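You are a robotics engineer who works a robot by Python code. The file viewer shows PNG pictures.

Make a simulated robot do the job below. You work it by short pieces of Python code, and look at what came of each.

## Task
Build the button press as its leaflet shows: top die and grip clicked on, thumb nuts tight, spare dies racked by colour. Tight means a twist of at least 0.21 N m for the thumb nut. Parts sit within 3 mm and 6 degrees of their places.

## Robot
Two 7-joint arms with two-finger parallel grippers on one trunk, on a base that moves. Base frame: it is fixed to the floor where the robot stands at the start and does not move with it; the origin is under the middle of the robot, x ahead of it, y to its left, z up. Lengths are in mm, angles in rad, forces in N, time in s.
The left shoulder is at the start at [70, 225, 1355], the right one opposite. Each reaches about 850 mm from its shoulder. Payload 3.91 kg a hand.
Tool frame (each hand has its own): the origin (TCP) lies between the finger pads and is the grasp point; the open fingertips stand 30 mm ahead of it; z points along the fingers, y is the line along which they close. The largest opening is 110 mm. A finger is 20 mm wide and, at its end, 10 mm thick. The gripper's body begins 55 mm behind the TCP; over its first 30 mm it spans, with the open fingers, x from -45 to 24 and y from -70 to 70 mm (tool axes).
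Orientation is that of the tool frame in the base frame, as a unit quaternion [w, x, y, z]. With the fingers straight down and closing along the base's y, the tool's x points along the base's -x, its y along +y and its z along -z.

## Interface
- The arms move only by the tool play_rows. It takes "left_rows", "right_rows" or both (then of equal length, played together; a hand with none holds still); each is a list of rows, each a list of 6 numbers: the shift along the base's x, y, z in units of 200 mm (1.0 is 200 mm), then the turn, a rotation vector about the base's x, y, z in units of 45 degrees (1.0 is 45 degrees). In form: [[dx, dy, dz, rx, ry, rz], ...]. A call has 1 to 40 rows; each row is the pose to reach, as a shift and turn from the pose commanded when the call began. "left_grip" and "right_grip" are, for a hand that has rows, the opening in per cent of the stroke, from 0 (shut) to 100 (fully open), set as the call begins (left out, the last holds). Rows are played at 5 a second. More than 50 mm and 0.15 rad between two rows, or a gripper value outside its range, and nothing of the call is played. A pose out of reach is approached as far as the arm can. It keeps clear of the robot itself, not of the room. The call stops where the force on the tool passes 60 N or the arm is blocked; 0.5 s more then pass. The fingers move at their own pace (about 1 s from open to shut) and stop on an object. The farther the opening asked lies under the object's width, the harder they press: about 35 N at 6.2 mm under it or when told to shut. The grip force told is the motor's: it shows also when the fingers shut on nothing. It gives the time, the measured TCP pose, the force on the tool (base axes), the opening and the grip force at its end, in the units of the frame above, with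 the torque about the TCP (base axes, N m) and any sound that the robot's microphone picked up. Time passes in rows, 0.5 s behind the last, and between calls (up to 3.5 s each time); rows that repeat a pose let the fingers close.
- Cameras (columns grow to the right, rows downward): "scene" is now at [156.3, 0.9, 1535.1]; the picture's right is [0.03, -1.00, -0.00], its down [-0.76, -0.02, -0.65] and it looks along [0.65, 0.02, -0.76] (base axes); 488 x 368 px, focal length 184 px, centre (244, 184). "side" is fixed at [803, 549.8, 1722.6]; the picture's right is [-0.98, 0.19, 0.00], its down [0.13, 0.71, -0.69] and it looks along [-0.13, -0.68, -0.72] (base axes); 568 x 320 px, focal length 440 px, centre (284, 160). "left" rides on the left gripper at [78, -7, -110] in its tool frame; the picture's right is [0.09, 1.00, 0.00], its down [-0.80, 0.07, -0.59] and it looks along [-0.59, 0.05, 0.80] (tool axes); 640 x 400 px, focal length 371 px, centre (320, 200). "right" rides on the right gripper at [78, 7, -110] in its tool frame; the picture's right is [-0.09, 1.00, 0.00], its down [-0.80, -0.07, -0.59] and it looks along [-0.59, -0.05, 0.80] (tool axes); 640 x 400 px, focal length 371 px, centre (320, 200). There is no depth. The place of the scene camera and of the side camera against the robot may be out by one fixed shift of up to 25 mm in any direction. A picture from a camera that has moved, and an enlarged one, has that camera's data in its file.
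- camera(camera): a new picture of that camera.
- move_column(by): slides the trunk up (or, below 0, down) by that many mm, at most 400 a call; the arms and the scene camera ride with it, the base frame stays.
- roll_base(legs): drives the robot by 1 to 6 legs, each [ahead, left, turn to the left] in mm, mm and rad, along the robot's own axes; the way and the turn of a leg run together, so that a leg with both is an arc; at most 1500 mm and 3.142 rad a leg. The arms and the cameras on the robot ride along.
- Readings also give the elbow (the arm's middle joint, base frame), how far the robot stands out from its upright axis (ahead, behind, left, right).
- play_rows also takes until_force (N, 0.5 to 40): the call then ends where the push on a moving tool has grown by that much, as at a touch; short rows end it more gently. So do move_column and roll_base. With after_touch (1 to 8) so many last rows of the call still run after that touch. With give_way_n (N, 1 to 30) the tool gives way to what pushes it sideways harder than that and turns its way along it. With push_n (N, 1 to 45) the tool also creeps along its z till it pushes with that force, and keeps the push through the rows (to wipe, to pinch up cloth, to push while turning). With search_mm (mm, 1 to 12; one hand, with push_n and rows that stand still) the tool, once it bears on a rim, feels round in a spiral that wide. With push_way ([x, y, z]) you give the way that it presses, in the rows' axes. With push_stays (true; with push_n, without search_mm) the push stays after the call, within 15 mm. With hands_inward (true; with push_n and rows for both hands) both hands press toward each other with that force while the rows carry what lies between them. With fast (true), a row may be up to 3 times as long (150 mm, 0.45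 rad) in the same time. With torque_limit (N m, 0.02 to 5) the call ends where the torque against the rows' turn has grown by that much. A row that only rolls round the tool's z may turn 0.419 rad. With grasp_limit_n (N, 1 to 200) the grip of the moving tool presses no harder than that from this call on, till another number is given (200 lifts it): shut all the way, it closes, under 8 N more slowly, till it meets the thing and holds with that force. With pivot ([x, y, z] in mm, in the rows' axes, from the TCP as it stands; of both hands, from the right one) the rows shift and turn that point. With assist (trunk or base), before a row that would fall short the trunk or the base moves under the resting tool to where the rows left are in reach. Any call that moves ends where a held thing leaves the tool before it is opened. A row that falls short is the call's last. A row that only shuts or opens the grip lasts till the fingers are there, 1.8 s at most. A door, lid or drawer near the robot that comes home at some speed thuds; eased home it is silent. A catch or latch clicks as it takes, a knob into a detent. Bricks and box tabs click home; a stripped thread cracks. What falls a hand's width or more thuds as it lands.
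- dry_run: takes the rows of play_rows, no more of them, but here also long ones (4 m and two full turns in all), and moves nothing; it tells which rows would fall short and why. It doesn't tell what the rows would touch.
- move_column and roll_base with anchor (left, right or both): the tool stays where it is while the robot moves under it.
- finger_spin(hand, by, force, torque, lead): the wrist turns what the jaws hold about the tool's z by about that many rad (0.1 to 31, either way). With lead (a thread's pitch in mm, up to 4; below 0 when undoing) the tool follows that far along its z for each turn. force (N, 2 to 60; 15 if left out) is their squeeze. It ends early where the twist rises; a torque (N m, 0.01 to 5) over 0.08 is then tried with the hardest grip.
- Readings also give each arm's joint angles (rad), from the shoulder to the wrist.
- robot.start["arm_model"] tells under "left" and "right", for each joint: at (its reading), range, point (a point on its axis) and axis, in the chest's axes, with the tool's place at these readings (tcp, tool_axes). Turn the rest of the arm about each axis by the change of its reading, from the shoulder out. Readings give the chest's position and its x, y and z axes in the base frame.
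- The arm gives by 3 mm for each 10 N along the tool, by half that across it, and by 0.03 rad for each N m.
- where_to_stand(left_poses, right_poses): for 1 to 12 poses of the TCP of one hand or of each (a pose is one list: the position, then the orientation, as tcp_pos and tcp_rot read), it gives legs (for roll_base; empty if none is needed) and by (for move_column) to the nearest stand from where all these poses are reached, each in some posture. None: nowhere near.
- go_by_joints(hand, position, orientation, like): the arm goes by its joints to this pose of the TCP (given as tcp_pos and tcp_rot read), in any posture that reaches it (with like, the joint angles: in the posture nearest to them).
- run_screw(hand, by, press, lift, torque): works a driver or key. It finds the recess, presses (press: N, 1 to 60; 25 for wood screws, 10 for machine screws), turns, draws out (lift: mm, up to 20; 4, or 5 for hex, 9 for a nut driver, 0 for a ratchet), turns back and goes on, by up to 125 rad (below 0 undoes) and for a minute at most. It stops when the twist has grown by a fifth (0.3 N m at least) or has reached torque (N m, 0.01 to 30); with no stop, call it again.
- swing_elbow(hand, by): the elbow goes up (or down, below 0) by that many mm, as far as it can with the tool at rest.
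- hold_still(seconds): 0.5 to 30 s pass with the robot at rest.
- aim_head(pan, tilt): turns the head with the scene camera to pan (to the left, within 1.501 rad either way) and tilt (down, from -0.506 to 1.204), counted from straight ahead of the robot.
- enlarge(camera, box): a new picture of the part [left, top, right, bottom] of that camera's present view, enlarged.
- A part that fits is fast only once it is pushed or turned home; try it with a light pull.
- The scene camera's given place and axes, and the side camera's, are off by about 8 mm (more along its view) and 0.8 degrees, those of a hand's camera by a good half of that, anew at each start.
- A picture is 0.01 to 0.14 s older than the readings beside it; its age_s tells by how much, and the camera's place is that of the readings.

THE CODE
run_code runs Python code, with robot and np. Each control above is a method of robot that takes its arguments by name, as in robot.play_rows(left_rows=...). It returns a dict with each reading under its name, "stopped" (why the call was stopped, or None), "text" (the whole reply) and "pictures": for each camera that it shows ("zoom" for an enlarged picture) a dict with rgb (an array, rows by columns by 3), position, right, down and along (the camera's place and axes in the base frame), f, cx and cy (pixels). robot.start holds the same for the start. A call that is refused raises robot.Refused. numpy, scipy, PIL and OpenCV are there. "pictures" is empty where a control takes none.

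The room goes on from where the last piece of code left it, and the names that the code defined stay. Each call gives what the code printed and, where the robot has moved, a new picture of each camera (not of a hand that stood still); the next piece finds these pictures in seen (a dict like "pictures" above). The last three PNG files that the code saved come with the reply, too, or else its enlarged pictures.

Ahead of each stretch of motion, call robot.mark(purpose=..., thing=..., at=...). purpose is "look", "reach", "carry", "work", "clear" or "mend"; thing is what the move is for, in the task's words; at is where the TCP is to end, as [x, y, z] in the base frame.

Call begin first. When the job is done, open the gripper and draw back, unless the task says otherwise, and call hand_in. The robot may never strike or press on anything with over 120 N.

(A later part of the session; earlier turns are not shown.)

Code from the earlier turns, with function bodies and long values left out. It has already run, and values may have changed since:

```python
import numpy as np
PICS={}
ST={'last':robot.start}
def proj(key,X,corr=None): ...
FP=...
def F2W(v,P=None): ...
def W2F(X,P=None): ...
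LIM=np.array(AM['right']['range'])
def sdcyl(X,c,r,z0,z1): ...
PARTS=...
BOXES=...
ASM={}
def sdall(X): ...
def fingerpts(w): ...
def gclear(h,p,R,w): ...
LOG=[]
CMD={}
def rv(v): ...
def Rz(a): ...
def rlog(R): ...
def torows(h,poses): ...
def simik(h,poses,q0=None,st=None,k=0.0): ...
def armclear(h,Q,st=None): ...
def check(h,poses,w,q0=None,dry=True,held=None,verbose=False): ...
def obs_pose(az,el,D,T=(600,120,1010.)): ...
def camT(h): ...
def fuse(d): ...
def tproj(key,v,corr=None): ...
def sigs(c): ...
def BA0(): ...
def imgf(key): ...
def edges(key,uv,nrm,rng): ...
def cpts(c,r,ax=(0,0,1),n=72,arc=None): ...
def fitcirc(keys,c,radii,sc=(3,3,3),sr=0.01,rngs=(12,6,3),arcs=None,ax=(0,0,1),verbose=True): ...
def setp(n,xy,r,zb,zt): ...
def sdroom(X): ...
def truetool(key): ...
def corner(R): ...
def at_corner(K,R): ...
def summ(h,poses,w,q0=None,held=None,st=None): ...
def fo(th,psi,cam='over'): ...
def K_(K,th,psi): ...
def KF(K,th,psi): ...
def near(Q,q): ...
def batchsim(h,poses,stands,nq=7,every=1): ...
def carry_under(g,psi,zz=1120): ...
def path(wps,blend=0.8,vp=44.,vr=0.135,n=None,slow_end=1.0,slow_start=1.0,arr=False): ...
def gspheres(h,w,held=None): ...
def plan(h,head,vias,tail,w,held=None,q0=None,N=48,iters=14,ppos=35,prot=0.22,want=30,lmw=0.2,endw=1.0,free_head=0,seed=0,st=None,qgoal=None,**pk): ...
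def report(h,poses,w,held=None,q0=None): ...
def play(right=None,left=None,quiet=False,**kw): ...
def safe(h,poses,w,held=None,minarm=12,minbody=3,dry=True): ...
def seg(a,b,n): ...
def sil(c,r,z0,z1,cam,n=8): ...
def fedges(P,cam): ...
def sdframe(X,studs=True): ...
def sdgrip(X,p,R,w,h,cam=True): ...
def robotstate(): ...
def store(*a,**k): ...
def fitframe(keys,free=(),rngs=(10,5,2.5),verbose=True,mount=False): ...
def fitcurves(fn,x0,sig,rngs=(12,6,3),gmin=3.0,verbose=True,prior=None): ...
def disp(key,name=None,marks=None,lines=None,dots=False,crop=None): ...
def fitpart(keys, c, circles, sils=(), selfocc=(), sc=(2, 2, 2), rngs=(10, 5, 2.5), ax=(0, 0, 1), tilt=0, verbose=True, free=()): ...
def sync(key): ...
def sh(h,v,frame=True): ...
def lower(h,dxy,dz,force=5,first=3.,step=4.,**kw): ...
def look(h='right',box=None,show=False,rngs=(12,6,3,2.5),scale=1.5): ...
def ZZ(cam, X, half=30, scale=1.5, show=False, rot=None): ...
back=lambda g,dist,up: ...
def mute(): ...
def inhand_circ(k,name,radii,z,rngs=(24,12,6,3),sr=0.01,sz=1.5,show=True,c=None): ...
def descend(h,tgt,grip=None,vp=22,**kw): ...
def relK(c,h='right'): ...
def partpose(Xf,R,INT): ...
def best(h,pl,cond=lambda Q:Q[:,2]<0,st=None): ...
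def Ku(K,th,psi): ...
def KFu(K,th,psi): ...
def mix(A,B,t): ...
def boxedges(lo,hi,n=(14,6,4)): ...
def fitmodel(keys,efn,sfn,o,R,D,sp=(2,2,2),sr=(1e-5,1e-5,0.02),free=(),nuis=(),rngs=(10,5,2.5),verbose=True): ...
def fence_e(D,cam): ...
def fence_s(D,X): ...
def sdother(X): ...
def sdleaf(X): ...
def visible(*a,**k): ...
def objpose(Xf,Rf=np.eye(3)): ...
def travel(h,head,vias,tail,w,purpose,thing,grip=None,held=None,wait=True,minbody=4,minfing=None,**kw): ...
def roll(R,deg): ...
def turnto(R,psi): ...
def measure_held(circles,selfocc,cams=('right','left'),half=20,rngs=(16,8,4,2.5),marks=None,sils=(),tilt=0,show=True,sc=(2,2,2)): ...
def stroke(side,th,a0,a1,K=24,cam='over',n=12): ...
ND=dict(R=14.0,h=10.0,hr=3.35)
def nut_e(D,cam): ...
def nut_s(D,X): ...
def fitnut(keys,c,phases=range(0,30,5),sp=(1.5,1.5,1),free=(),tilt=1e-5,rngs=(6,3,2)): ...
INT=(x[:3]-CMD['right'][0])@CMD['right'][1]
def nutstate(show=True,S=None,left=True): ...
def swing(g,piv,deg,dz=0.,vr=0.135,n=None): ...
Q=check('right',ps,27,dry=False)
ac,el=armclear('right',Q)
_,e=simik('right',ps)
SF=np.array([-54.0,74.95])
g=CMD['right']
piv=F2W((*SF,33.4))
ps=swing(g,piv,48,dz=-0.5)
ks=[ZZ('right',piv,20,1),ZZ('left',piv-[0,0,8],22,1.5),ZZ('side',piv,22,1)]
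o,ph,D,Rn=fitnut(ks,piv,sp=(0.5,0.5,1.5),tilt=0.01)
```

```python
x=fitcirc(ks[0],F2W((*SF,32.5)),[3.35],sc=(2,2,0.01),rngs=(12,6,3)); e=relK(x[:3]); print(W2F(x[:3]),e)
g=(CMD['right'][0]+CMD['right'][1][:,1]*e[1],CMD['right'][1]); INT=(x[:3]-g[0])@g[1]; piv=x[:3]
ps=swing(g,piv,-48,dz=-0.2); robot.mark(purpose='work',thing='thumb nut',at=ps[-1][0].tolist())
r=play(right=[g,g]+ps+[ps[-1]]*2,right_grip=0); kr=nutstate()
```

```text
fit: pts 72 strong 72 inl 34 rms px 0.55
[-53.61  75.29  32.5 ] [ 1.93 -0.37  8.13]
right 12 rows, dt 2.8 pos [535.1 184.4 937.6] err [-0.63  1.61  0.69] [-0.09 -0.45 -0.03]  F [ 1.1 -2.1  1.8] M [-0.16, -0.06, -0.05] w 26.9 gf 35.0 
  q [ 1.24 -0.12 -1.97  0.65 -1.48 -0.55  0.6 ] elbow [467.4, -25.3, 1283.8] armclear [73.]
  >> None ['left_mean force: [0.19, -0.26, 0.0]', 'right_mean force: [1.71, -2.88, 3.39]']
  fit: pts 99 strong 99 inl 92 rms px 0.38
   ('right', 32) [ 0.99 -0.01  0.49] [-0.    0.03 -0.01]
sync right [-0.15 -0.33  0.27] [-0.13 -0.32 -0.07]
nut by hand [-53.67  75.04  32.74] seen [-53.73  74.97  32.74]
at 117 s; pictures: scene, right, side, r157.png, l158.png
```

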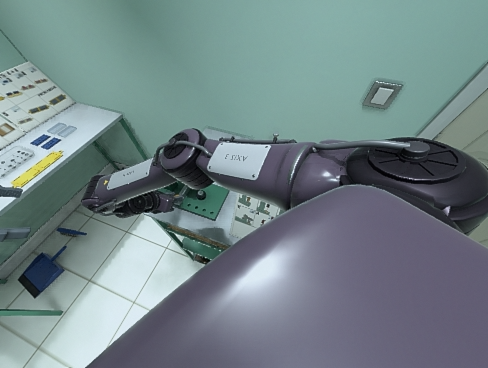

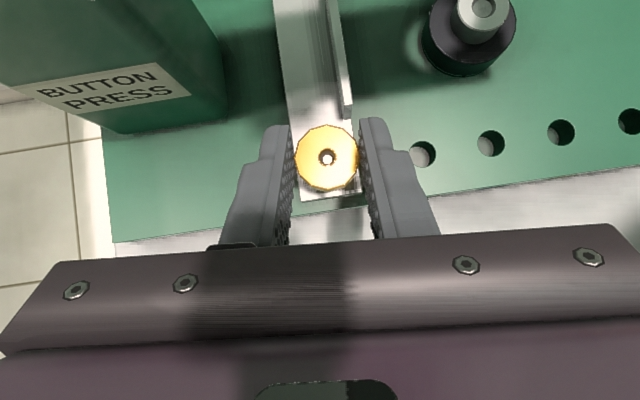

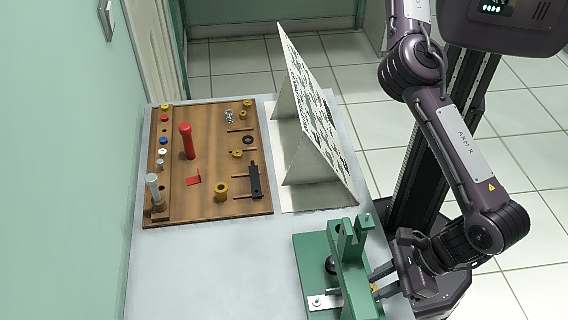

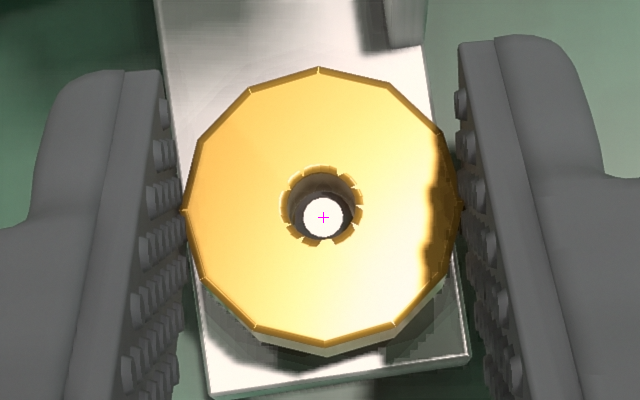

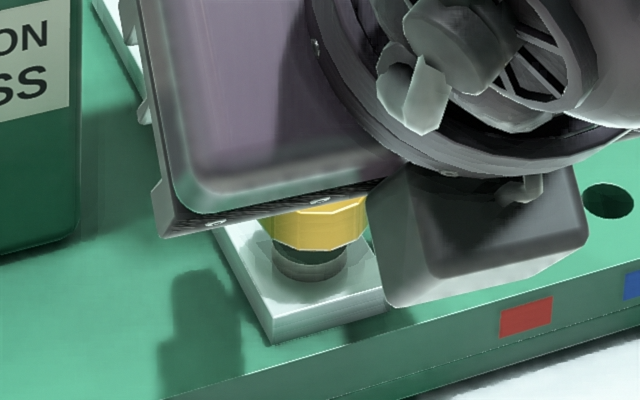

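```python
W_=33.5
def dialR(th,psi,side,rl=5):
    # working finger: the one toward the column (+b); the other hangs a little lower
    R=fo(th,psi); s=np.sign((R[:,1]@Rz(FP['yaw']))[1]); f=np.r_[R[:2,2]/np.linalg.norm(R[:2,2]),0]
    for sg in(1,-1):
        R2=rv(f*np.radians(rl)*sg)@R
        if s*R2[2,1]>0: return R2,np.array([-9.6,s*(W_/2+0.3),29.4])
Rd,WC=dialR(40,18,-1); print(WC,Rd[2,1])
def dialpose(S,ang,z,r=9.5): return (F2W((S[0]+r*np.cos(np.radians(ang)),S[1]+r*np.sin(np.radians(ang)),z))-Rd@WC,Rd)
SKIP={'nutF'}
for z in(32.5,27):
    ps=[dialpose(SF,a,z) for a in range(0,360,30)]; report('right',ps,W_)
    print(min(sdcyl(W2F(fingerpts(W_)[fingerpts(W_)[:,1]*WC[1]<0]@R.T+p),SF,14,z-10,z).min() for p,R in ps))
g=CMD['right']; st0=dialpose(SF,90,35.5)
pr=[g]+path([g,(g[0]+[0,0,15],g[1]),(st0[0]+[0,0,4],st0[1]),st0],vp=12,vr=0.1,blend=0.4); SKIP=set(); ASM['nutF']=(*SF,13.7,22.7,32.7)
print(summ('right',pr,W_)); report('right',pr,W_)
robot.mark(purpose='work',thing='thumb nut',at=st0[0].tolist())
r=play(right=pr,right_grip=30.4)
k=look(box=[0,0,640,260]); kl=look('left'); p,R=CMD['right']; print('corner',W2F(p+R@WC))
kr=ZZ('right',F2W((*SF,32.7)),25,1.2); kk=ZZ('left',F2W((*SF,25)),22,1.5); disp(kr,marks=[p+R@WC]); disp(kk,marks=[p+R@WC])
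```

```text
[ -9.6  -17.05  29.4 ] -0.08715574274765815
body[leaf,frame,parts,room] [145.  13. 283.  93.] fing [170.   7. 284.  48.]
10.390308325489436
body[leaf,frame,parts,room] [144.  15. 281.  88.] fing [169.   2. 283.  42.]
10.390308325489436
{'n': 8, 'err': 0.0, 'arm': 69, 'at': 2, 'lm': 0.0, 'j': 5, 'lat': 0, 'dq': 0.17, 'qend': array([ 1.44,  0.15, -2.19,  1.31, -1.21, -0.62,  0.6 ]), 'el': array([ 552.,  -45., 1336.])}
body[leaf,frame,parts,room] [144.  19. 299.  88.] fing [188.   2. 301.  44.]
right 8 rows, dt 2.2 pos [543.3 170.9 945.2] err [-0.33  2.41 -0.78] [0.32 0.32 0.2 ]  F [-0.2 -0.2 -0.3] M [0.02, 0.02, -0.02] w 33.9 gf 0.0 
  q [ 1.44  0.16 -2.17  1.33 -1.22 -0.64  0.6 ] elbow [558.9, -47.5, 1333.8] armclear [100.]
  fit: pts 32 strong 32 inl 28 rms px 0.26
   ('right', 33) [ 0.55 -0.48 -0.63] [0.01 0.02 0.02]
sync right [0.59 0.7  0.29] [0.2  0.32 0.17]
  fit: pts 232 strong 230 inl 220 rms px 0.46
   ('left', 33) [-0.13  0.27  0.88] [-0.07 -0.03  0.02]
sync left [ 0.1   0.57 -0.56] [-0.04 -0.   -0.05]
corner [-53.72  85.54  35.77]
at 119 s; pictures: scene, right, side, r161.png, l162.png
```

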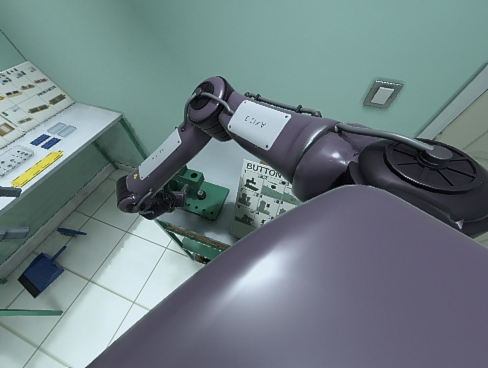

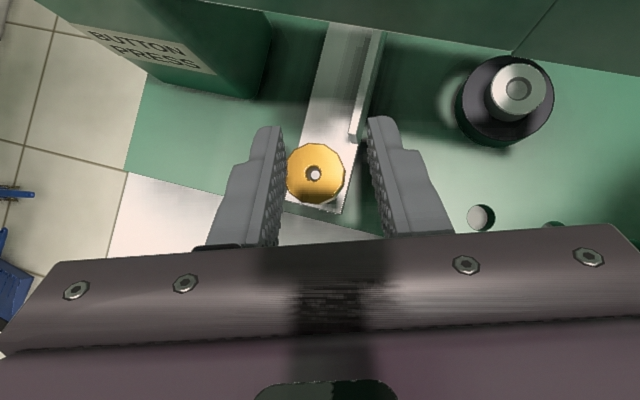

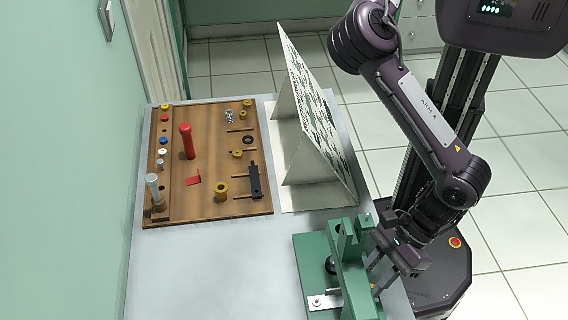

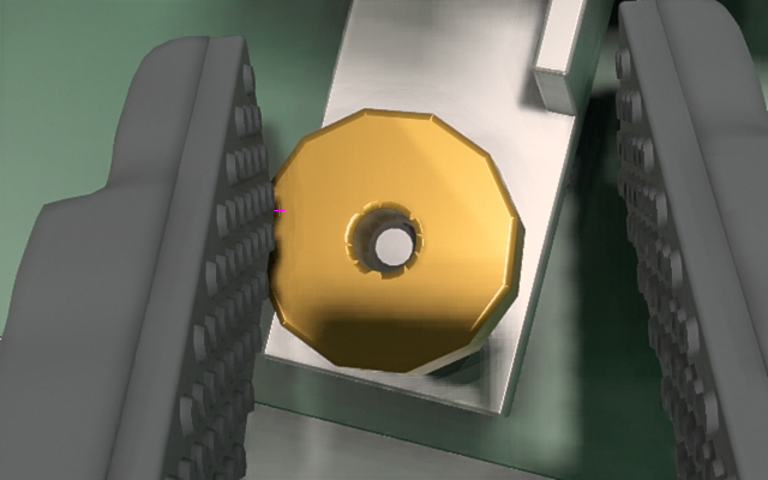

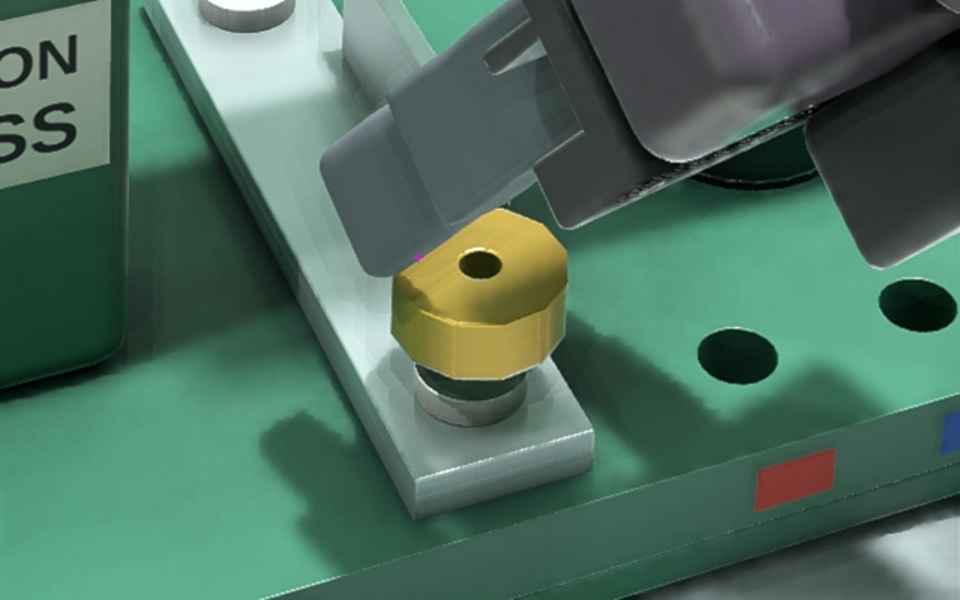

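```python
import inspect
names=[k for k,v in globals().items() if callable(v) and getattr(v,'__module__',None) in ('__main__',None,'builtins') and not k.startswith('_')]
from PIL import Image
for c in ['right','left','scene']:
    r=robot.camera(camera=c); Image.fromarray(r['pictures'][c]['rgb']).save(f'/tmp/now_{c}.png')
print(names)
print(ASM); print(PARTS); print(BOXES)
```

```text
['save', 'zoom', 'zoomr', 'q2R', 'R2q', 'pose', 'store', 'disp', 'Z', 'fromdisp', 'todisp', 'campose', 'proj', 'ray', 'tri', 'onz', 'fk', 'Rz', 'FM', 'F2W', 'W2F', 'BA0', 'boxlines', 'circ', 'camT', 'size', 'height', 'rodr', 'bfk', 'rerr', 'bik', 'ori', 'sdbox', 'sdcyl', 'sdleaf', 'sdframe', 'sdparts', 'sdroom', 'sdall', 'boxpts', 'fingerpts', 'bodypts', 'gclear', 'armspheres', 'chest', 'sols', 'tcp_for', 'msols', 'pickopts', 'fp', 'score', 'aik', 'listopts', 'placeopts', 'job', 'qual', 'jscore', 'do', 'rv', 'add', 'sigs', 'stand', 'joints', 'camtool', 'rlog', 'path', 'torows', 'simik', 'armclear', 'check', 'play', 'obs_pose', 'fuse', 'tproj', 'imgf', 'edges', 'fitcurves', 'cpts', 'fitcirc', 'setp', 'truetool', 'corner', 'at_corner', 'summ', 'fo', 'K_', 'KF', 'near', 'batchsim', 'carry_under', 'gspheres', 'plan', 'report', 'safe', 'seg', 'sil', 'fedges', 'sdgrip', 'robotstate', 'visible', 'fitframe', 'fitpart', 'sync', 'sh', 'lower', 'look', 'ZZ', 'back', 'mute', 'inhand_circ', 'descend', 'relK', 'partpose', 'best', 'Ku', 'KFu', 'mix', 'boxedges', 'fitmodel', 'fence_e', 'fence_s', 'sdother', 'objpose', 'travel', 'roll', 'turnto', 'measure_held', 'stroke', 'nut_e', 'nut_s', 'fitnut', 'nutstate', 'swing', 'dialR', 'dialpose']
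{'holder': (0, 0, 20, 0, 16.4), 'die': (0.7, -0.7, 11, 16, 28.5), 'fence': [(-70, 60, 0), (70.5, 90, 7.2)], 'wall': [(-33.8, 60, 0), (34.3, 64, 29.2)], 'washF': (-54.05, 74.93, 9, 7, 12.2), 'washB': (54.05, 74.93, 9, 7, 12.2), 'nutF': (np.float64(-54.0), np.float64(74.95), 13.7, 22.7, 32.7)}
{'nut2': [767.5993922297772, -266.85020342190984, 13.8, 868.6, 883.4], 'nut3': [716.3845934533012, -468.26142566105307, 13.8, 868.6, 883.4], 'spring': [775.2023331599092, -415.70894796171956, 12.4, 868.6, 899], 'topdie': [735.2910367608833, -418.8425662565421, 11, 868.6, 889], 'ring': [733.174448577423, -321.42775817259724, 16, 868.6, 873.6], 'bush': [818.7204336654485, -130.8014361389232, 17, 868.6, 912], 'white': [958.7615787137472, -289.90796915106637, 11, 883.8, 897], 'blue': [957.3604738644079, -335.3477065896194, 11, 883.8, 897], 'red': [954.6421661189054, -426.7137112732388, 11, 883.8, 897], 'yellow': [953.5813031941318, -473.0335204184693, 11, 883.8, 897], 'ram': [963.0547697228684, -115.39102417708274, 14.3, 883.8, 991.5], 'ramstand': [963.0547697228684, -115.39102417708274, 16.5, 883.8, 917], 'pin': [960.0075251935615, -234.93786958599765, 9, 883.8, 916.5], 'grip': [np.float64(889.5854585114598), np.float64(-285.4421158678409), 16, 868.6, 982]}
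{'lever': [array([ 722. , -229.5,  868.6]), array([ 749. , -109.5,  888.6])], 'keeper': [array([ 863. , -211.5,  868.6]), array([ 906. , -186.5,  872.6])], 'keeper2': [array([ 863. , -213.5,  868.6]), array([ 871. , -188.5,  897.6])], 'rack': [array([ 934. , -498. ,  868.6]), array([984. , -85. , 883.8])], 'r1': [array([ 719.55, -133.46,  868.6 ]), array([ 793.39, -122.39,  874.6 ])], 'r2': [array([ 717.58, -202.32,  868.6 ]), array([ 791.17, -191.19,  874.6 ])], 'r3': [array([ 714.99, -290.5 ,  868.6 ]), array([ 788.91, -281.04,  874.6 ])], 'r4': [array([ 712.63, -371.35,  868.6 ]), array([ 786.32, -360.37,  874.6 ])]}
at 119 s; pictures: now_right.png, now_left.png, now_scene.png
```

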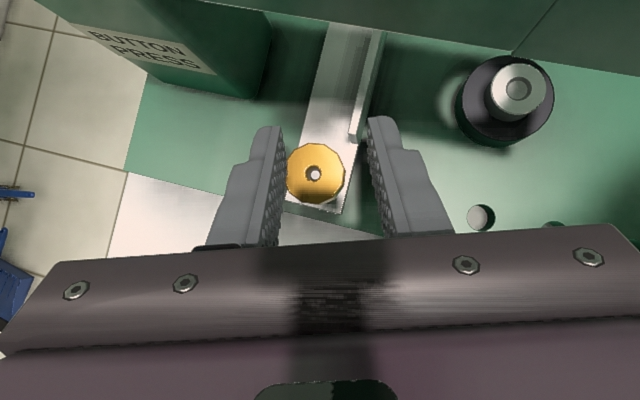

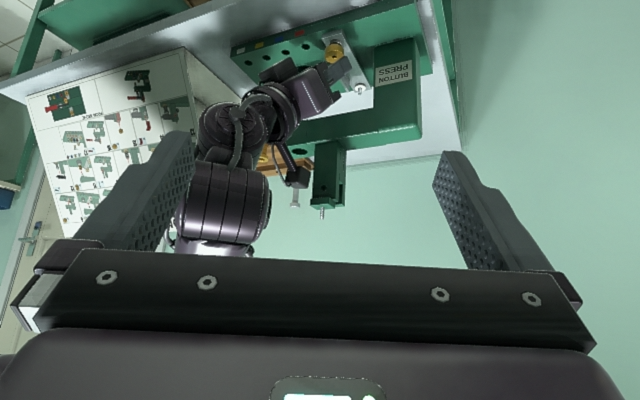

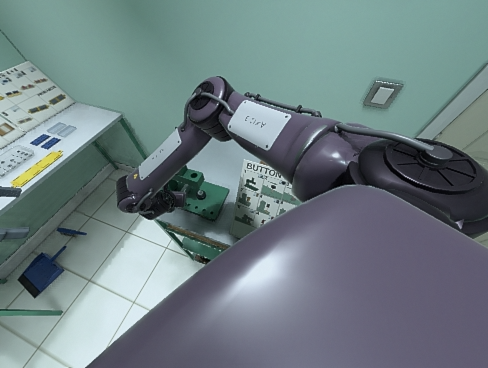

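```python
print(W2F(CMD['right'][0]+CMD['right'][1]@WC), np.degrees(rlog(CMD['right'][1]@Rd.T)), SF)
kA=ZZ('left',F2W((*SF,25)),22,1,show=False)
pr=[dialpose(SF,90,32.6),dialpose(SF,90,32.2)]+[dialpose(SF,90-36*(i+1),32.2-0.1*(i+1),r=10) for i in range(20)]
print(summ('right',pr,33.5))
robot.mark(purpose='work',thing='thumb nut (front fence stud): run it down with a fingertip',at=pr[-1][0].tolist())
r=play(right=pr,push_n=4,push_way=[0,0,-1])
print(W2F(CMD['right'][0]+CMD['right'][1]@WC))
kB=ZZ('left',F2W((*SF,25)),22,1,show=True); disp(kA)
kr=ZZ('right',F2W((*SF,30)),24,1,show=True)
```

```text
[-53.72  85.54  35.77] [0.25 0.36 0.2 ] [-54.    74.95]
{'n': 22, 'err': 0.0, 'arm': 90, 'at': 3, 'lm': 0.22, 'j': 5, 'lat': 8, 'dq': 0.03, 'qend': array([ 1.42,  0.15, -2.18,  1.29, -1.2 , -0.63,  0.58]), 'el': array([ 552.,  -46., 1330.])}
right 22 rows, dt 4.9 pos [542.7 171.8 942.1] err [-0.94  2.81  1.42] [ 0.02 -0.09  0.18] reset F [-1.6 -0.7  2.2] M [0.08, 0.03, 0.02] w 34.0 gf 0.1 
  q [ 1.42  0.16 -2.16  1.31 -1.23 -0.66  0.59] elbow [553.3, -49.3, 1329.0] armclear [102.]
[-55.04  87.76  31.64]
at 124 s; pictures: scene, right, side, l164.png, l163.png, r165.png
```

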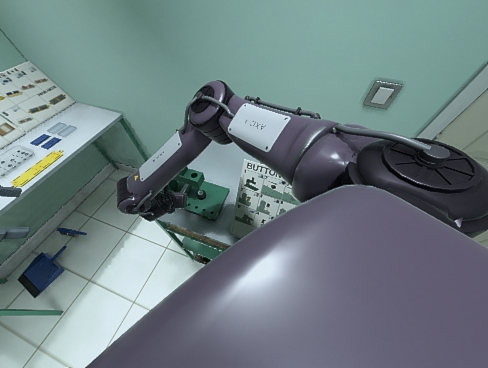

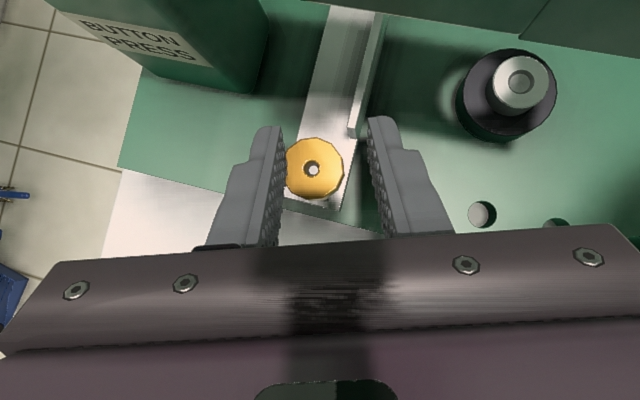

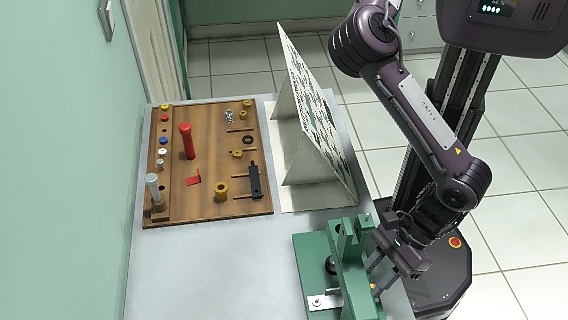

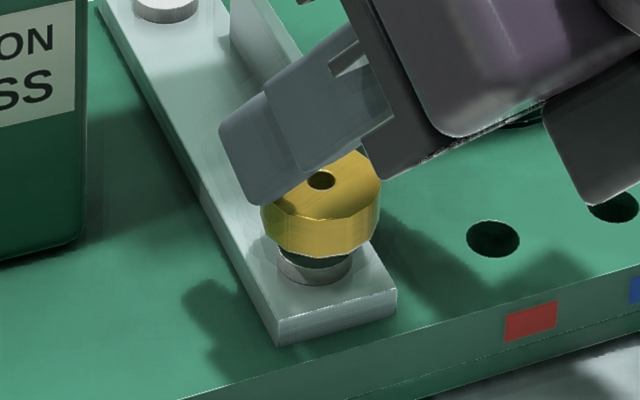

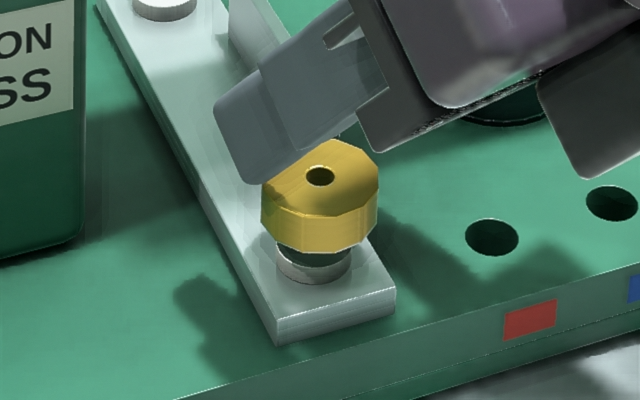

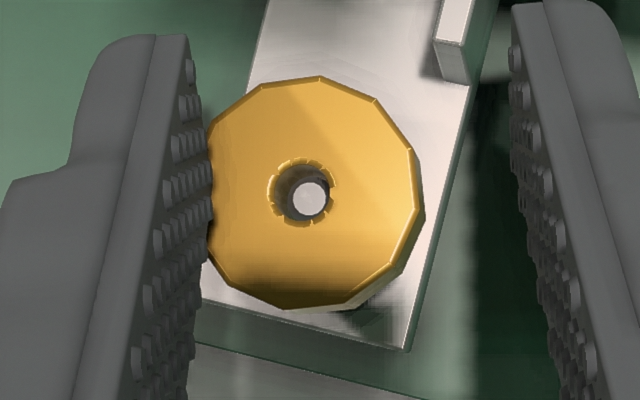

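```python
import cv2
A=PICS[kA]; print(A.keys())
def gray(k): return cv2.cvtColor(np.array(PICS[k]['rgb']).astype(np.uint8),cv2.COLOR_RGB2GRAY).astype(np.float32)
def shift(k1,k2,box):
    a=gray(k1); b=gray(k2); x0,y0,x1,y1=box; T=a[y0:y1,x0:x1]; Wn=b[y0-20:y1+20,x0-20:x1+20]; m=cv2.matchTemplate(Wn,T,cv2.TM_CCOEFF_NORMED); j,i=np.unravel_index(m.argmax(),m.shape)
    f=lambda l,c,r:0.5*(l-r)/(l-2*c+r)
    return np.array([i-20+f(*m[j,i-1:i+2]),j-20+f(*m[j-1:j+2,i])]),m.max()
print(gray(kA).shape, proj(kA,F2W((*SF,32.7))), proj(kA,F2W((*SF,31.7))))
```

```text
dict_keys(['position', 'right', 'down', 'along', 'f', 'cx', 'cy', 'age_s', 'rgb', 'cam', 'scale', 'rot', 'stop', 'tcp', 'width', 'cmd', 'dif', 'tool', '_R', 'robot'])
(400, 640) [318.53 227.55] [318.71 223.95]
at 124 s; pictures: none, as the robot has not moved
```

```python
def rb(b): return (640-b[2],400-b[3],640-b[0],400-b[1])
sN=shift(kA,kB,rb((303,163,340,192))); sF=shift(kA,kB,rb((255,300,400,350))); sN2=shift(kA,kB,rb((285,225,370,256)))
print(sN,sN2,sF,'sunk',(sF[0][1]-sN[0][1])/3.6,(sF[0][1]-sN2[0][1])/3.6)
k=look(box=[0,0,640,260]); print(W2F(CMD['right'][0]+CMD['right'][1]@WC))
k=look('left'); kB2=ZZ('left',F2W((*SF,25)),22,1); kr=ZZ('right',F2W((*SF,30)),24,1)
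o,ph,D,R=fitnut([kB2,kr],F2W((*SF,31.5))); print(W2F(o),ph)
disp(kr,dots=True,marks=[CMD['right'][0]+CMD['right'][1]@WC]); disp(kB2,dots=True,marks=[CMD['right'][0]+CMD['right'][1]@WC])
```

```text
(array([-1.11, -3.93]), np.float32(0.8705853)) (array([-2.33, -3.85]), np.float32(0.9033767)) (array([-1.36, -1.14]), np.float32(0.9905886)) sunk 0.7749124347335762 0.7509283183349503
  fit: pts 29 strong 29 inl 26 rms px 0.2
   ('right', 34) [1.53 0.54 0.28] [-0.01  0.08  0.03]
sync right [-0.34 -2.64 -0.1 ] [-0.05  0.06  0.04]
[-55.35  85.09  31.51]
  fit: pts 228 strong 228 inl 214 rms px 0.46
   ('left', 34) [0.08 0.12 0.17] [-0.01  0.    0.04]
sync left [-0.46  0.2  -0.37] [-0.02  0.02 -0.  ]
[-53.87  75.19  30.8 ] 18.41731723174783
at 124 s; pictures: r169.png, l168.png
```

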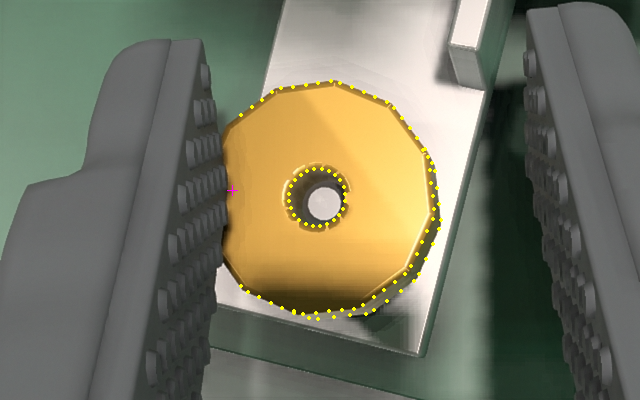

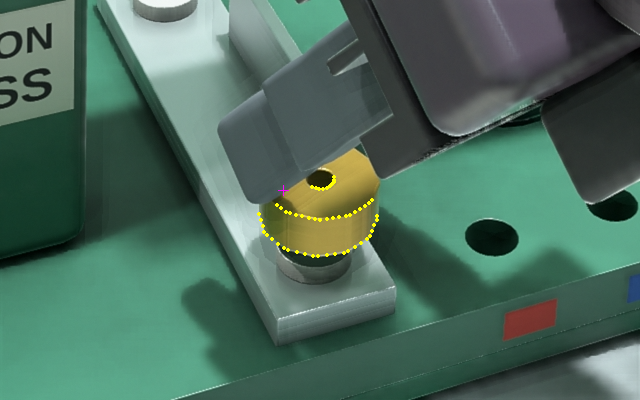

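```python
for kk in (kA,kB,kB2):
    o,ph,D,R=fitnut([kk],F2W((-53.95,75.0,31.5)),sp=(0.1,0.1,2)); print(kk,W2F(o),ph)
print([ (l[0],l[2]['t']) for l in LOG[-4:]]); print(LOG[-1][2]['text'])
print(ND)
kz=ZZ('left',F2W((*SF,20)),12,1.5,show=True)
```

```text
l163 [-53.92  75.06  31.43] 5.46939762989208
l164 [-53.93  75.04  30.76] 19.667339205674306
l168 [-53.93  75.04  30.73] 18.60987812754818
[('play_rows', 114.1), ('play_rows', 116.9), ('play_rows', 119.1), ('play_rows', 124.0)]
t: 124.0
left_tcp_pos: [280.2, 309.0, 1217.9]
left_tcp_rot: [0.299, 0.248, 0.917, -0.086]
left_ft_force: [-0.5, -0.1, -0.1]
left_moment: [-0.02, 0.01, 0.0]
left_gripper_width: 110.2
left_gripper_force: 0.0
left_joint angles: [2.089, 0.703, -2.227, 1.491, -0.738, 0.862, 0.983]
left_elbow: [-76.2, 166.4, 1495.0]
right_tcp_pos: [542.7, 171.8, 942.1]
right_tcp_rot: [-0.09, 0.931, 0.121, 0.333]
right_ft_force: [-1.6, -0.7, 2.2]
right_moment: [0.08, 0.03, 0.02]
right_gripper_width: 34.0
right_gripper_force: 0.1
right_joint angles: [1.417, 0.161, -2.157, 1.312, -1.225, -0.658, 0.586]
right_elbow: [553.3, -49.3, 1329.0]
right joints allow a turn about the tool's z of: [5.934, -3.84]
trunk travel left (down, up): [-881.0, 59.0]
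robot x, y, heading: [165.9, -263.1, 1.125]
stands out: [640.0, 265.0, 489.0, 333.0]
chest position: [169.0, -257.8, 1386.4]
chest axes: [[0.4351, 0.9004, -0.0045], [-0.9004, 0.4351, -0.001], [0.0011, 0.0045, 1.0]]
head pan, tilt: [-0.798, 0.951]
{'R': 13.9, 'h': np.float64(10.108374479911255), 'hr': 3.35}
at 124 s; pictures: l170.png
```

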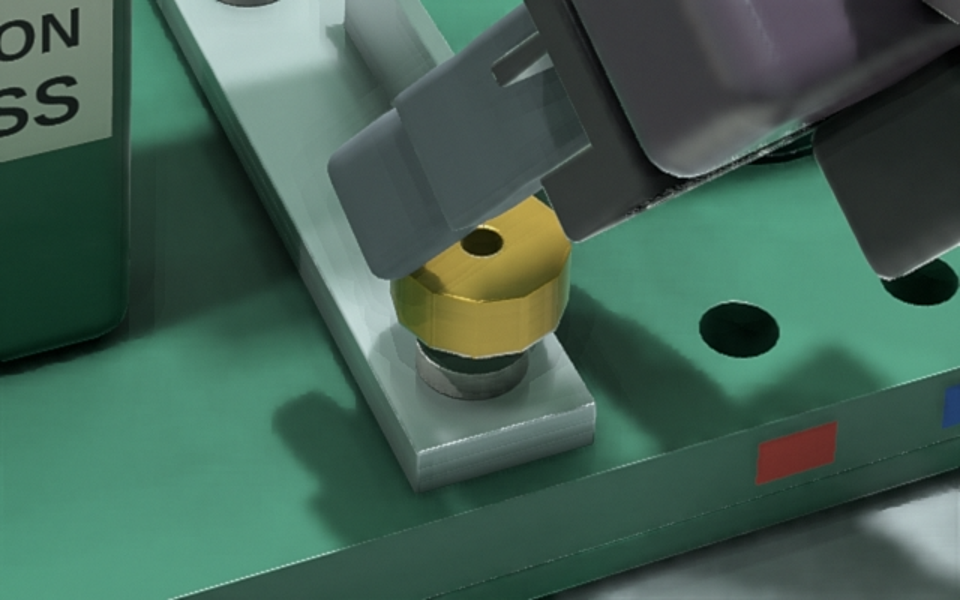

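```python
def dial(S,a0,turns,r=11.5,nper=10,push=8,drop=0.5,off=(0.2,-0.7),z0=None,thing='thumb nut (front fence stud): run it down with a fingertip',**kw):
    z0=W2F(CMD['right'][0]+CMD['right'][1]@WC)[2] if z0 is None else z0; n=int(round(turns*nper)); S2=np.array(S)+off
    pr=[dialpose(S2,a0-360*(i+1)/nper,z0-drop*(i+1)/nper,r=r) for i in range(n)]
    s=summ('right',pr,33.5); assert s['err']<1 and s['arm']>15,s
    robot.mark(purpose='work',thing=thing,at=pr[-1][0].tolist())
    return play(right=pr,push_n=push,push_way=[0,0,-1],**kw)
def nuth(S,z,show=True):
    k=look('left'); kk=ZZ('left',F2W((*S,25)),22,1); o,ph,D,R=fitnut([kk],F2W((S[0]+0.05,S[1]+0.05,z)),sp=(0.1,0.1,2),rngs=(10,5,2.5)); print('nut top',W2F(o),'phase',round(ph,1))
    if show: disp(kk,dots=True)
    return W2F(o)[2]
r=dial(SF,90,4)
k=look(box=[0,0,640,260]); print(W2F(CMD['right'][0]+CMD['right'][1]@WC))
nuth(SF,29); kr=ZZ('right',F2W((*SF,30)),24,1,show=True)
```

```text
right 40 rows, dt 8.5 pos [540.1 172.2 939.2] err [-3.76  2.42 -0.79] [ 0.24 -0.05 -0.1 ] reset F [-4.3 -1.5  7.9] M [0.17, 0.07, 0.09] w 34.0 gf 0.4 
  q [ 1.38  0.17 -2.11  1.29 -1.23 -0.69  0.56] elbow [560.4, -55.5, 1320.3] armclear [102.]
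  fit: pts 34 strong 34 inl 33 rms px 0.43
   ('right', 35) [1.07 0.03 0.01] [-0.01  0.05  0.02]
sync right [ 1.16 -2.44  0.25] [-0.08  0.06 -0.04]
[-56.35  85.72  29.03]
  fit: pts 217 strong 215 inl 205 rms px 0.45
   ('left', 35) [ 0.03 -0.25 -0.02] [ 0.04 -0.01  0.02]
sync left [-0.46 -0.32  0.4 ] [0.03 0.03 0.02]
nut top [-53.94  75.02  28.16] phase 7.2
at 132 s; pictures: scene, side, l173.png, r174.png
```

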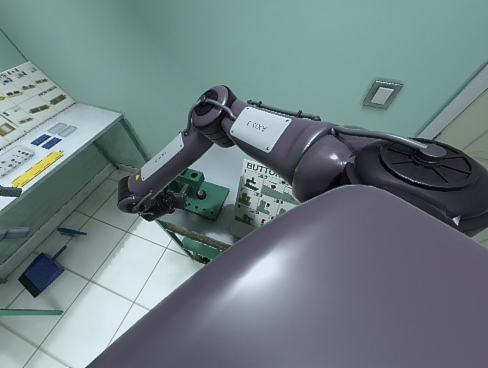

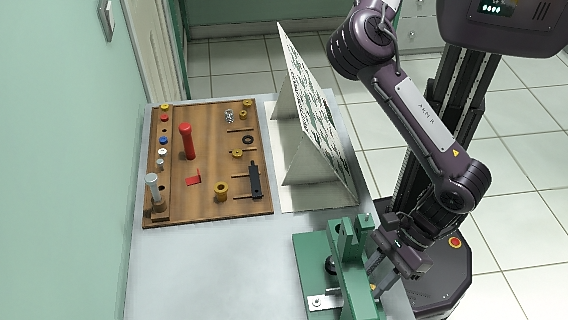

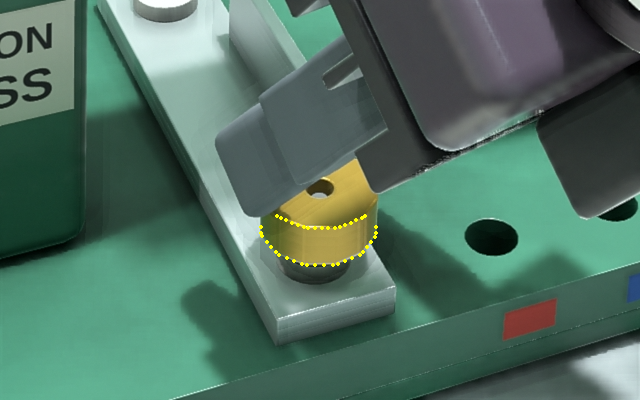

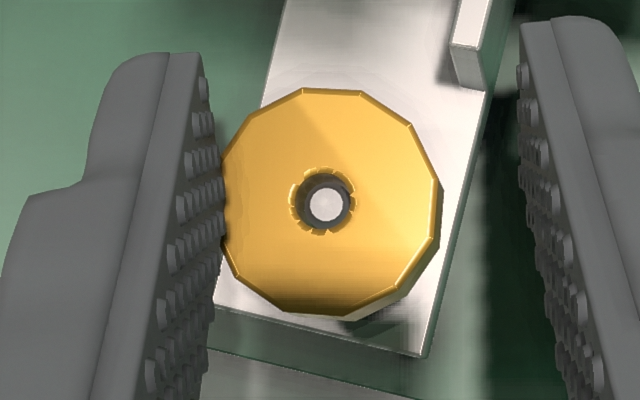

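```python
CMD['right']=sh('right',(1.0,0,0))
r=dial(SF,90,2,push=9,drop=0.5)
k=look(box=[0,0,640,260]); print(W2F(CMD['right'][0]+CMD['right'][1]@WC))
nuth(SF,27.2); kr=ZZ('right',F2W((*SF,28)),24,1,show=True)
```

```text
right 20 rows, dt 4.5 pos [543.9 171.2 939.5] err [0.04 1.42 0.99] [-0.09  0.16  0.04] reset F [-4.6 -1.8  8.4] M [0.11, 0.06, 0.05] w 34.0 gf 0.1 
  q [ 1.37  0.19 -2.09  1.29 -1.23 -0.7   0.53] elbow [560.4, -55.5, 1318.2] armclear [101.]
  fit: pts 28 strong 28 inl 25 rms px 0.24
   ('right', 36) [0.8  0.37 0.09] [0.   0.04 0.03]
sync right [-0.58 -2.12 -0.01] [-0.07 -0.03 -0.02]
[-54.39  84.96  28.94]
  fit: pts 227 strong 225 inl 213 rms px 0.45
   ('left', 36) [ 0.2  -0.22 -0.11] [0.03 0.03 0.02]
sync left [-0.25  0.17  0.05] [ 0.01 -0.01  0.03]
nut top [-53.93  75.03  28.24] phase 26.3
at 137 s; pictures: scene, side, l177.png, r178.png
```

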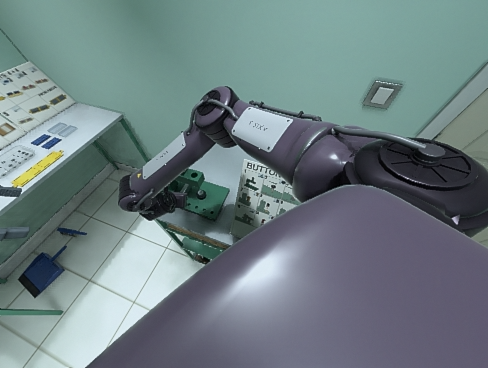

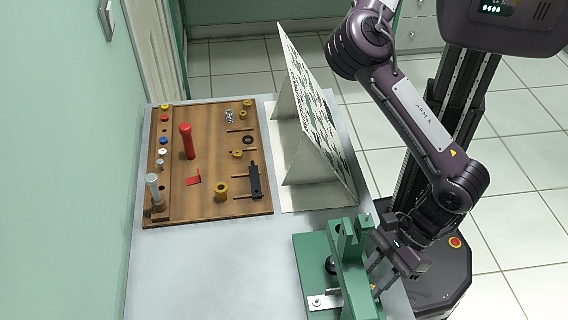

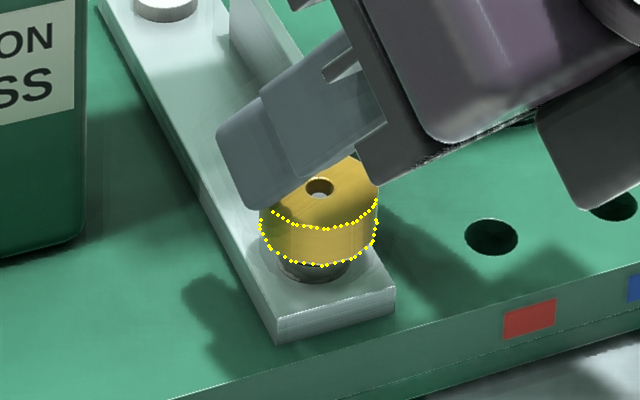

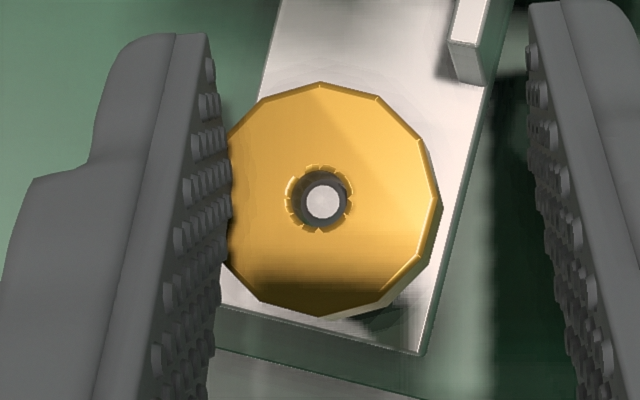

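```python
ASM['nutF']=(-54.0,74.95,13.7,18.2,28.2)
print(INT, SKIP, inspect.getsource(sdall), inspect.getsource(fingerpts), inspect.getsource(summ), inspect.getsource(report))
g=partpose((*SF,28.2),fo(40,30),INT); CM=CMD['right']; CMD['right']=g; print('relK',relK(F2W((*SF,28.2)))); CMD['right']=CM
SKIP.add('nutF') if isinstance(SKIP,set) else None
for psi in (44,40,36,32,28,20,0,-10,-20,-30):
    g=partpose((*SF,28.2),fo(40,psi),INT); print(psi,[gclear('right',*g,w)[1].round(1) for w in (33.5,27)],gclear('right',*g,33)[0].round(0))
g=partpose((*SF,28.2),fo(40,32),INT); pr=path([CMD['right'],g])+swing(g,F2W((*SF,28.2)),-60); Q,e=simik('right',pr); print(e.round(1)); print(Q[-10:]); print(LIM)
```

```text
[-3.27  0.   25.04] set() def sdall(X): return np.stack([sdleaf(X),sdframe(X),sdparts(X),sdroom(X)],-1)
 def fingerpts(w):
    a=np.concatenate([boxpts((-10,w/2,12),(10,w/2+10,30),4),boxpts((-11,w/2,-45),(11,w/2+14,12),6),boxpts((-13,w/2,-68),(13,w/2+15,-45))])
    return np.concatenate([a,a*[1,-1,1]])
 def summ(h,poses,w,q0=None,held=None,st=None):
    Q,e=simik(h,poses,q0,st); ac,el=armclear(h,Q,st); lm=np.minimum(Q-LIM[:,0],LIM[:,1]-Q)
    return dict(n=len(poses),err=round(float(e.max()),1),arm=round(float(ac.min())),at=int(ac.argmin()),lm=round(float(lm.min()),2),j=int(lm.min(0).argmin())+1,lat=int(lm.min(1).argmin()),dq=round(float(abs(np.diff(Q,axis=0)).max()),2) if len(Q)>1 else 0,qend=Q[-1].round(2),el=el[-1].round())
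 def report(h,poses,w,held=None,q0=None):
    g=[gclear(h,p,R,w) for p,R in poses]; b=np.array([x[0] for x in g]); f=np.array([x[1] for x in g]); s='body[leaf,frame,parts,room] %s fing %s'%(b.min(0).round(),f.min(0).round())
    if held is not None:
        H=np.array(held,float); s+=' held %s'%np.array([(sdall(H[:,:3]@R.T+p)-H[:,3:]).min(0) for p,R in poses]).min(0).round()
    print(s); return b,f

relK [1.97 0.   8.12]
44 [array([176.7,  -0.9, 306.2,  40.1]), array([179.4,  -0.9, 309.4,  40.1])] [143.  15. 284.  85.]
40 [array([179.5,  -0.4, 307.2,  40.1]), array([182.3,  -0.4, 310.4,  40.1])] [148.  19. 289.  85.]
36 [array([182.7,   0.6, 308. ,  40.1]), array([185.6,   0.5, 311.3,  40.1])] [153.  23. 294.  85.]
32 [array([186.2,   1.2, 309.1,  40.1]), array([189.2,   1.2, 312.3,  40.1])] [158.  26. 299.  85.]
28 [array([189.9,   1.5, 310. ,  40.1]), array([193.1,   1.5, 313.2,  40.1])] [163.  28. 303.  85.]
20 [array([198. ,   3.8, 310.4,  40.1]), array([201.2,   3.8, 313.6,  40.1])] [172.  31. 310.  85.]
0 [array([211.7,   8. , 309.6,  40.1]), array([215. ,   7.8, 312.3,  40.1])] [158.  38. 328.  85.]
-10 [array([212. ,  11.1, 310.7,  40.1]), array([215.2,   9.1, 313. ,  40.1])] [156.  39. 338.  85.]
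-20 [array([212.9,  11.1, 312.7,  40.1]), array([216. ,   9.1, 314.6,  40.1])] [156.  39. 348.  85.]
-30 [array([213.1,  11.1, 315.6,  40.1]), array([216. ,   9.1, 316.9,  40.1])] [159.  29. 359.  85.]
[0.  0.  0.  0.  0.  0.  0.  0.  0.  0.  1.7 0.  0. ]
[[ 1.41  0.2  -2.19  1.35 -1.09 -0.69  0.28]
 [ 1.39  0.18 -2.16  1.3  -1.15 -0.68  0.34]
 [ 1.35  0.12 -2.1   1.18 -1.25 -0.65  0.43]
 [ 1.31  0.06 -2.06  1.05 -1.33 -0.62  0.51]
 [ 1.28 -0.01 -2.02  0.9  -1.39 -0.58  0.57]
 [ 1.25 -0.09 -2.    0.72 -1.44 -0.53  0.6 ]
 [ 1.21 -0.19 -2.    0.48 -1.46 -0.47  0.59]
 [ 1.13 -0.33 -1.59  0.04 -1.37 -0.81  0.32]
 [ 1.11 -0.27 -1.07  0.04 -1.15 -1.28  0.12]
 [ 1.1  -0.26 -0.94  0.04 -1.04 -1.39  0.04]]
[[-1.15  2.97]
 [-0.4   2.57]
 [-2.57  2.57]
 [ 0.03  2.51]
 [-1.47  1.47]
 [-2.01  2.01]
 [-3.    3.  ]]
at 137 s; pictures: none, as the robot has not moved
```

```python
g=partpose((*SF,28.2),fo(40,26),INT)
pr=path([CMD['right'],sh('right',(0.5,2.5,2.5)),(g[0]+[0,0,10.5],g[1]),g],vp=8,vr=0.07,blend=0.4)
print(len(pr)); print([W2F(p+R@np.array([-9.6,np.sign(WC[1])*17,29.4])).round(1) for p,R in pr])
print(summ('right',pr,33.5)); report('right',pr,33.5)
robot.mark(purpose='reach',thing='thumb nut (front fence stud)',at=g[0].tolist())
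r=play(right=pr,until_force=8)
k=look(box=[0,0,640,260]); print('relK',relK(F2W((*SF,28.2))))
kr=ZZ('right',F2W((*SF,28)),24,1,show=True); kk=ZZ('left',F2W((*SF,25)),22,1,show=True)
```

```text
5
[array([-54.4,  87.3,  31.2]), array([-58. ,  88.3,  31.4]), array([-61.9,  89.1,  30.9]), array([-63.3,  89.3,  24.4]), array([-63.3,  89.3,  20.8])]
{'n': 5, 'err': 0.0, 'arm': 97, 'at': 0, 'lm': 0.24, 'j': 5, 'lat': 0, 'dq': 0.06, 'qend': array([ 1.38,  0.16, -2.14,  1.27, -1.18, -0.67,  0.37]), 'el': array([ 552.,  -48., 1318.])}
body[leaf,frame,parts,room] [165.  19. 300.  85.] fing [191.   2. 303.  40.]
right 5 rows, dt 1.6 pos [537.8 176.4 933.7] err [1.25 1.08 0.83] [ 0.05 -0.42 -0.38] loaded F [-1.4 -1.2  4.8] M [-0.11, -0.1, -0.03] w 34.0 gf 0.1 
  q [ 1.38  0.15 -2.13  1.27 -1.2  -0.69  0.38] elbow [553.4, -49.9, 1314.0] armclear [106.]
  fit: pts 34 strong 34 inl 31 rms px 0.59
   ('right', 37) [ 0.6  -0.4   0.45] [0.03 0.03 0.05]
sync right [ 2.67 -0.34  0.21] [ 0.05 -0.43 -0.43]
relK [-0.54 -1.55  7.83]
at 139 s; pictures: scene, right, side, r180.png, l181.png
```

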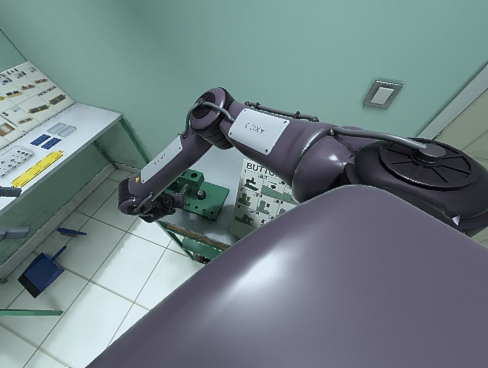

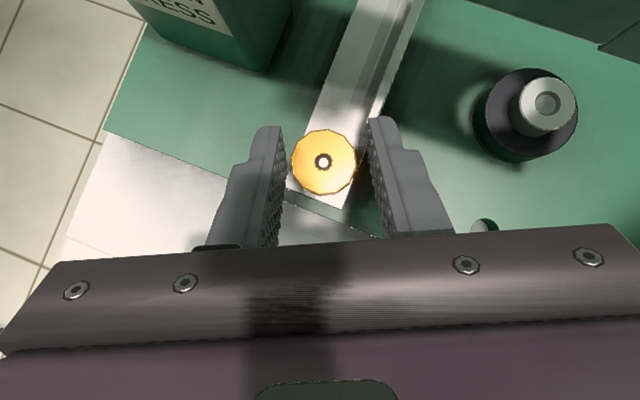

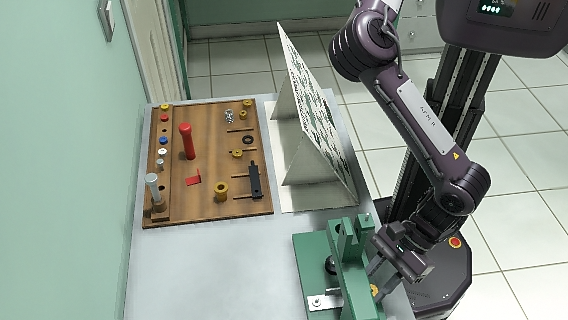

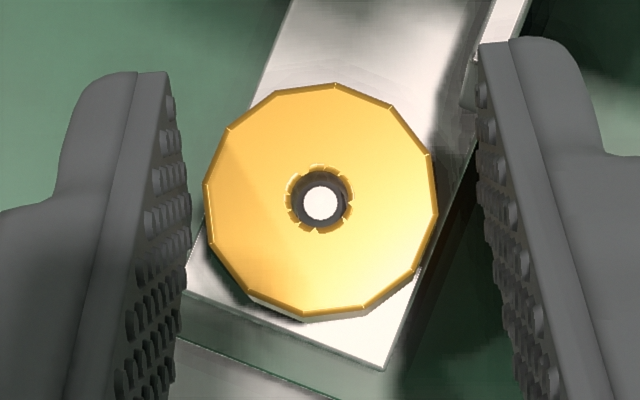

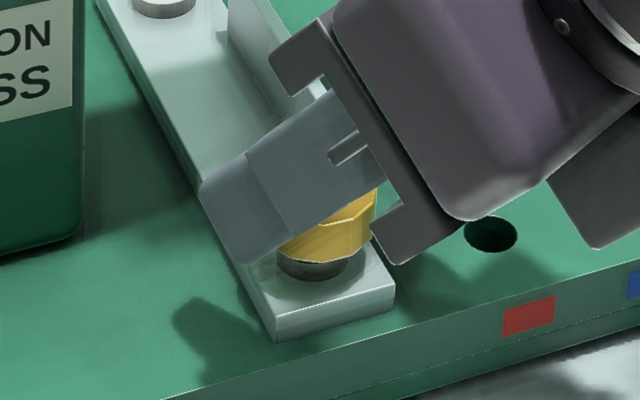

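```python
def nuttq(c,r=None,h='right'):
    r=r or ST['last']; F=np.array(r[h+'_ft_force']); M=np.array(r[h+'_moment']); p=CMD[h][0]; return (M+np.cross((p-c)/1000,F))[2]
cN=F2W((*SF,28.2)); p,R=CMD['right']
g=(cN-R@INT+[0,0,0.0],R); print(g[0]-p)
robot.mark(purpose='work',thing='thumb nut (front fence stud): tighten',at=g[0].tolist())
r=play(right=[g,g,g],right_grip=0); print('tq',nuttq(cN))
k=look(box=[0,0,640,260]); print('relK',relK(cN)); kr=ZZ('right',F2W((*SF,28)),24,1,show=True)
```

```text
[-2.87  0.42 -0.31]
right 3 rows, dt 0.7 pos [538.4 177.1 931.3] err [ 2.05  1.7  -1.47] [-0.26  0.17  0.34]  F [1.1 0.6 2.8] M [-0.04, -0.07, -0.07] w 25.6 gf 35.0 
  q [ 1.38  0.15 -2.13  1.27 -1.2  -0.69  0.38] elbow [552.9, -48.8, 1315.2] armclear [106.]
  >> None ['left_mean force: [-0.13, 0.05, 0.14]', 'right_mean force: [1.0, 0.09, 4.45]']
tq -0.071503801238619
  fit: pts 34 strong 34 inl 30 rms px 0.58
   ('right', 38) [ 0.28 -0.22 -0.34] [0.02 0.01 0.05]
sync right [ 1.41  0.46 -0.33] [-0.18  0.14  0.25]
relK [ 0.3  -0.06  8.66]
at 139 s; pictures: scene, right, side, r183.png
```

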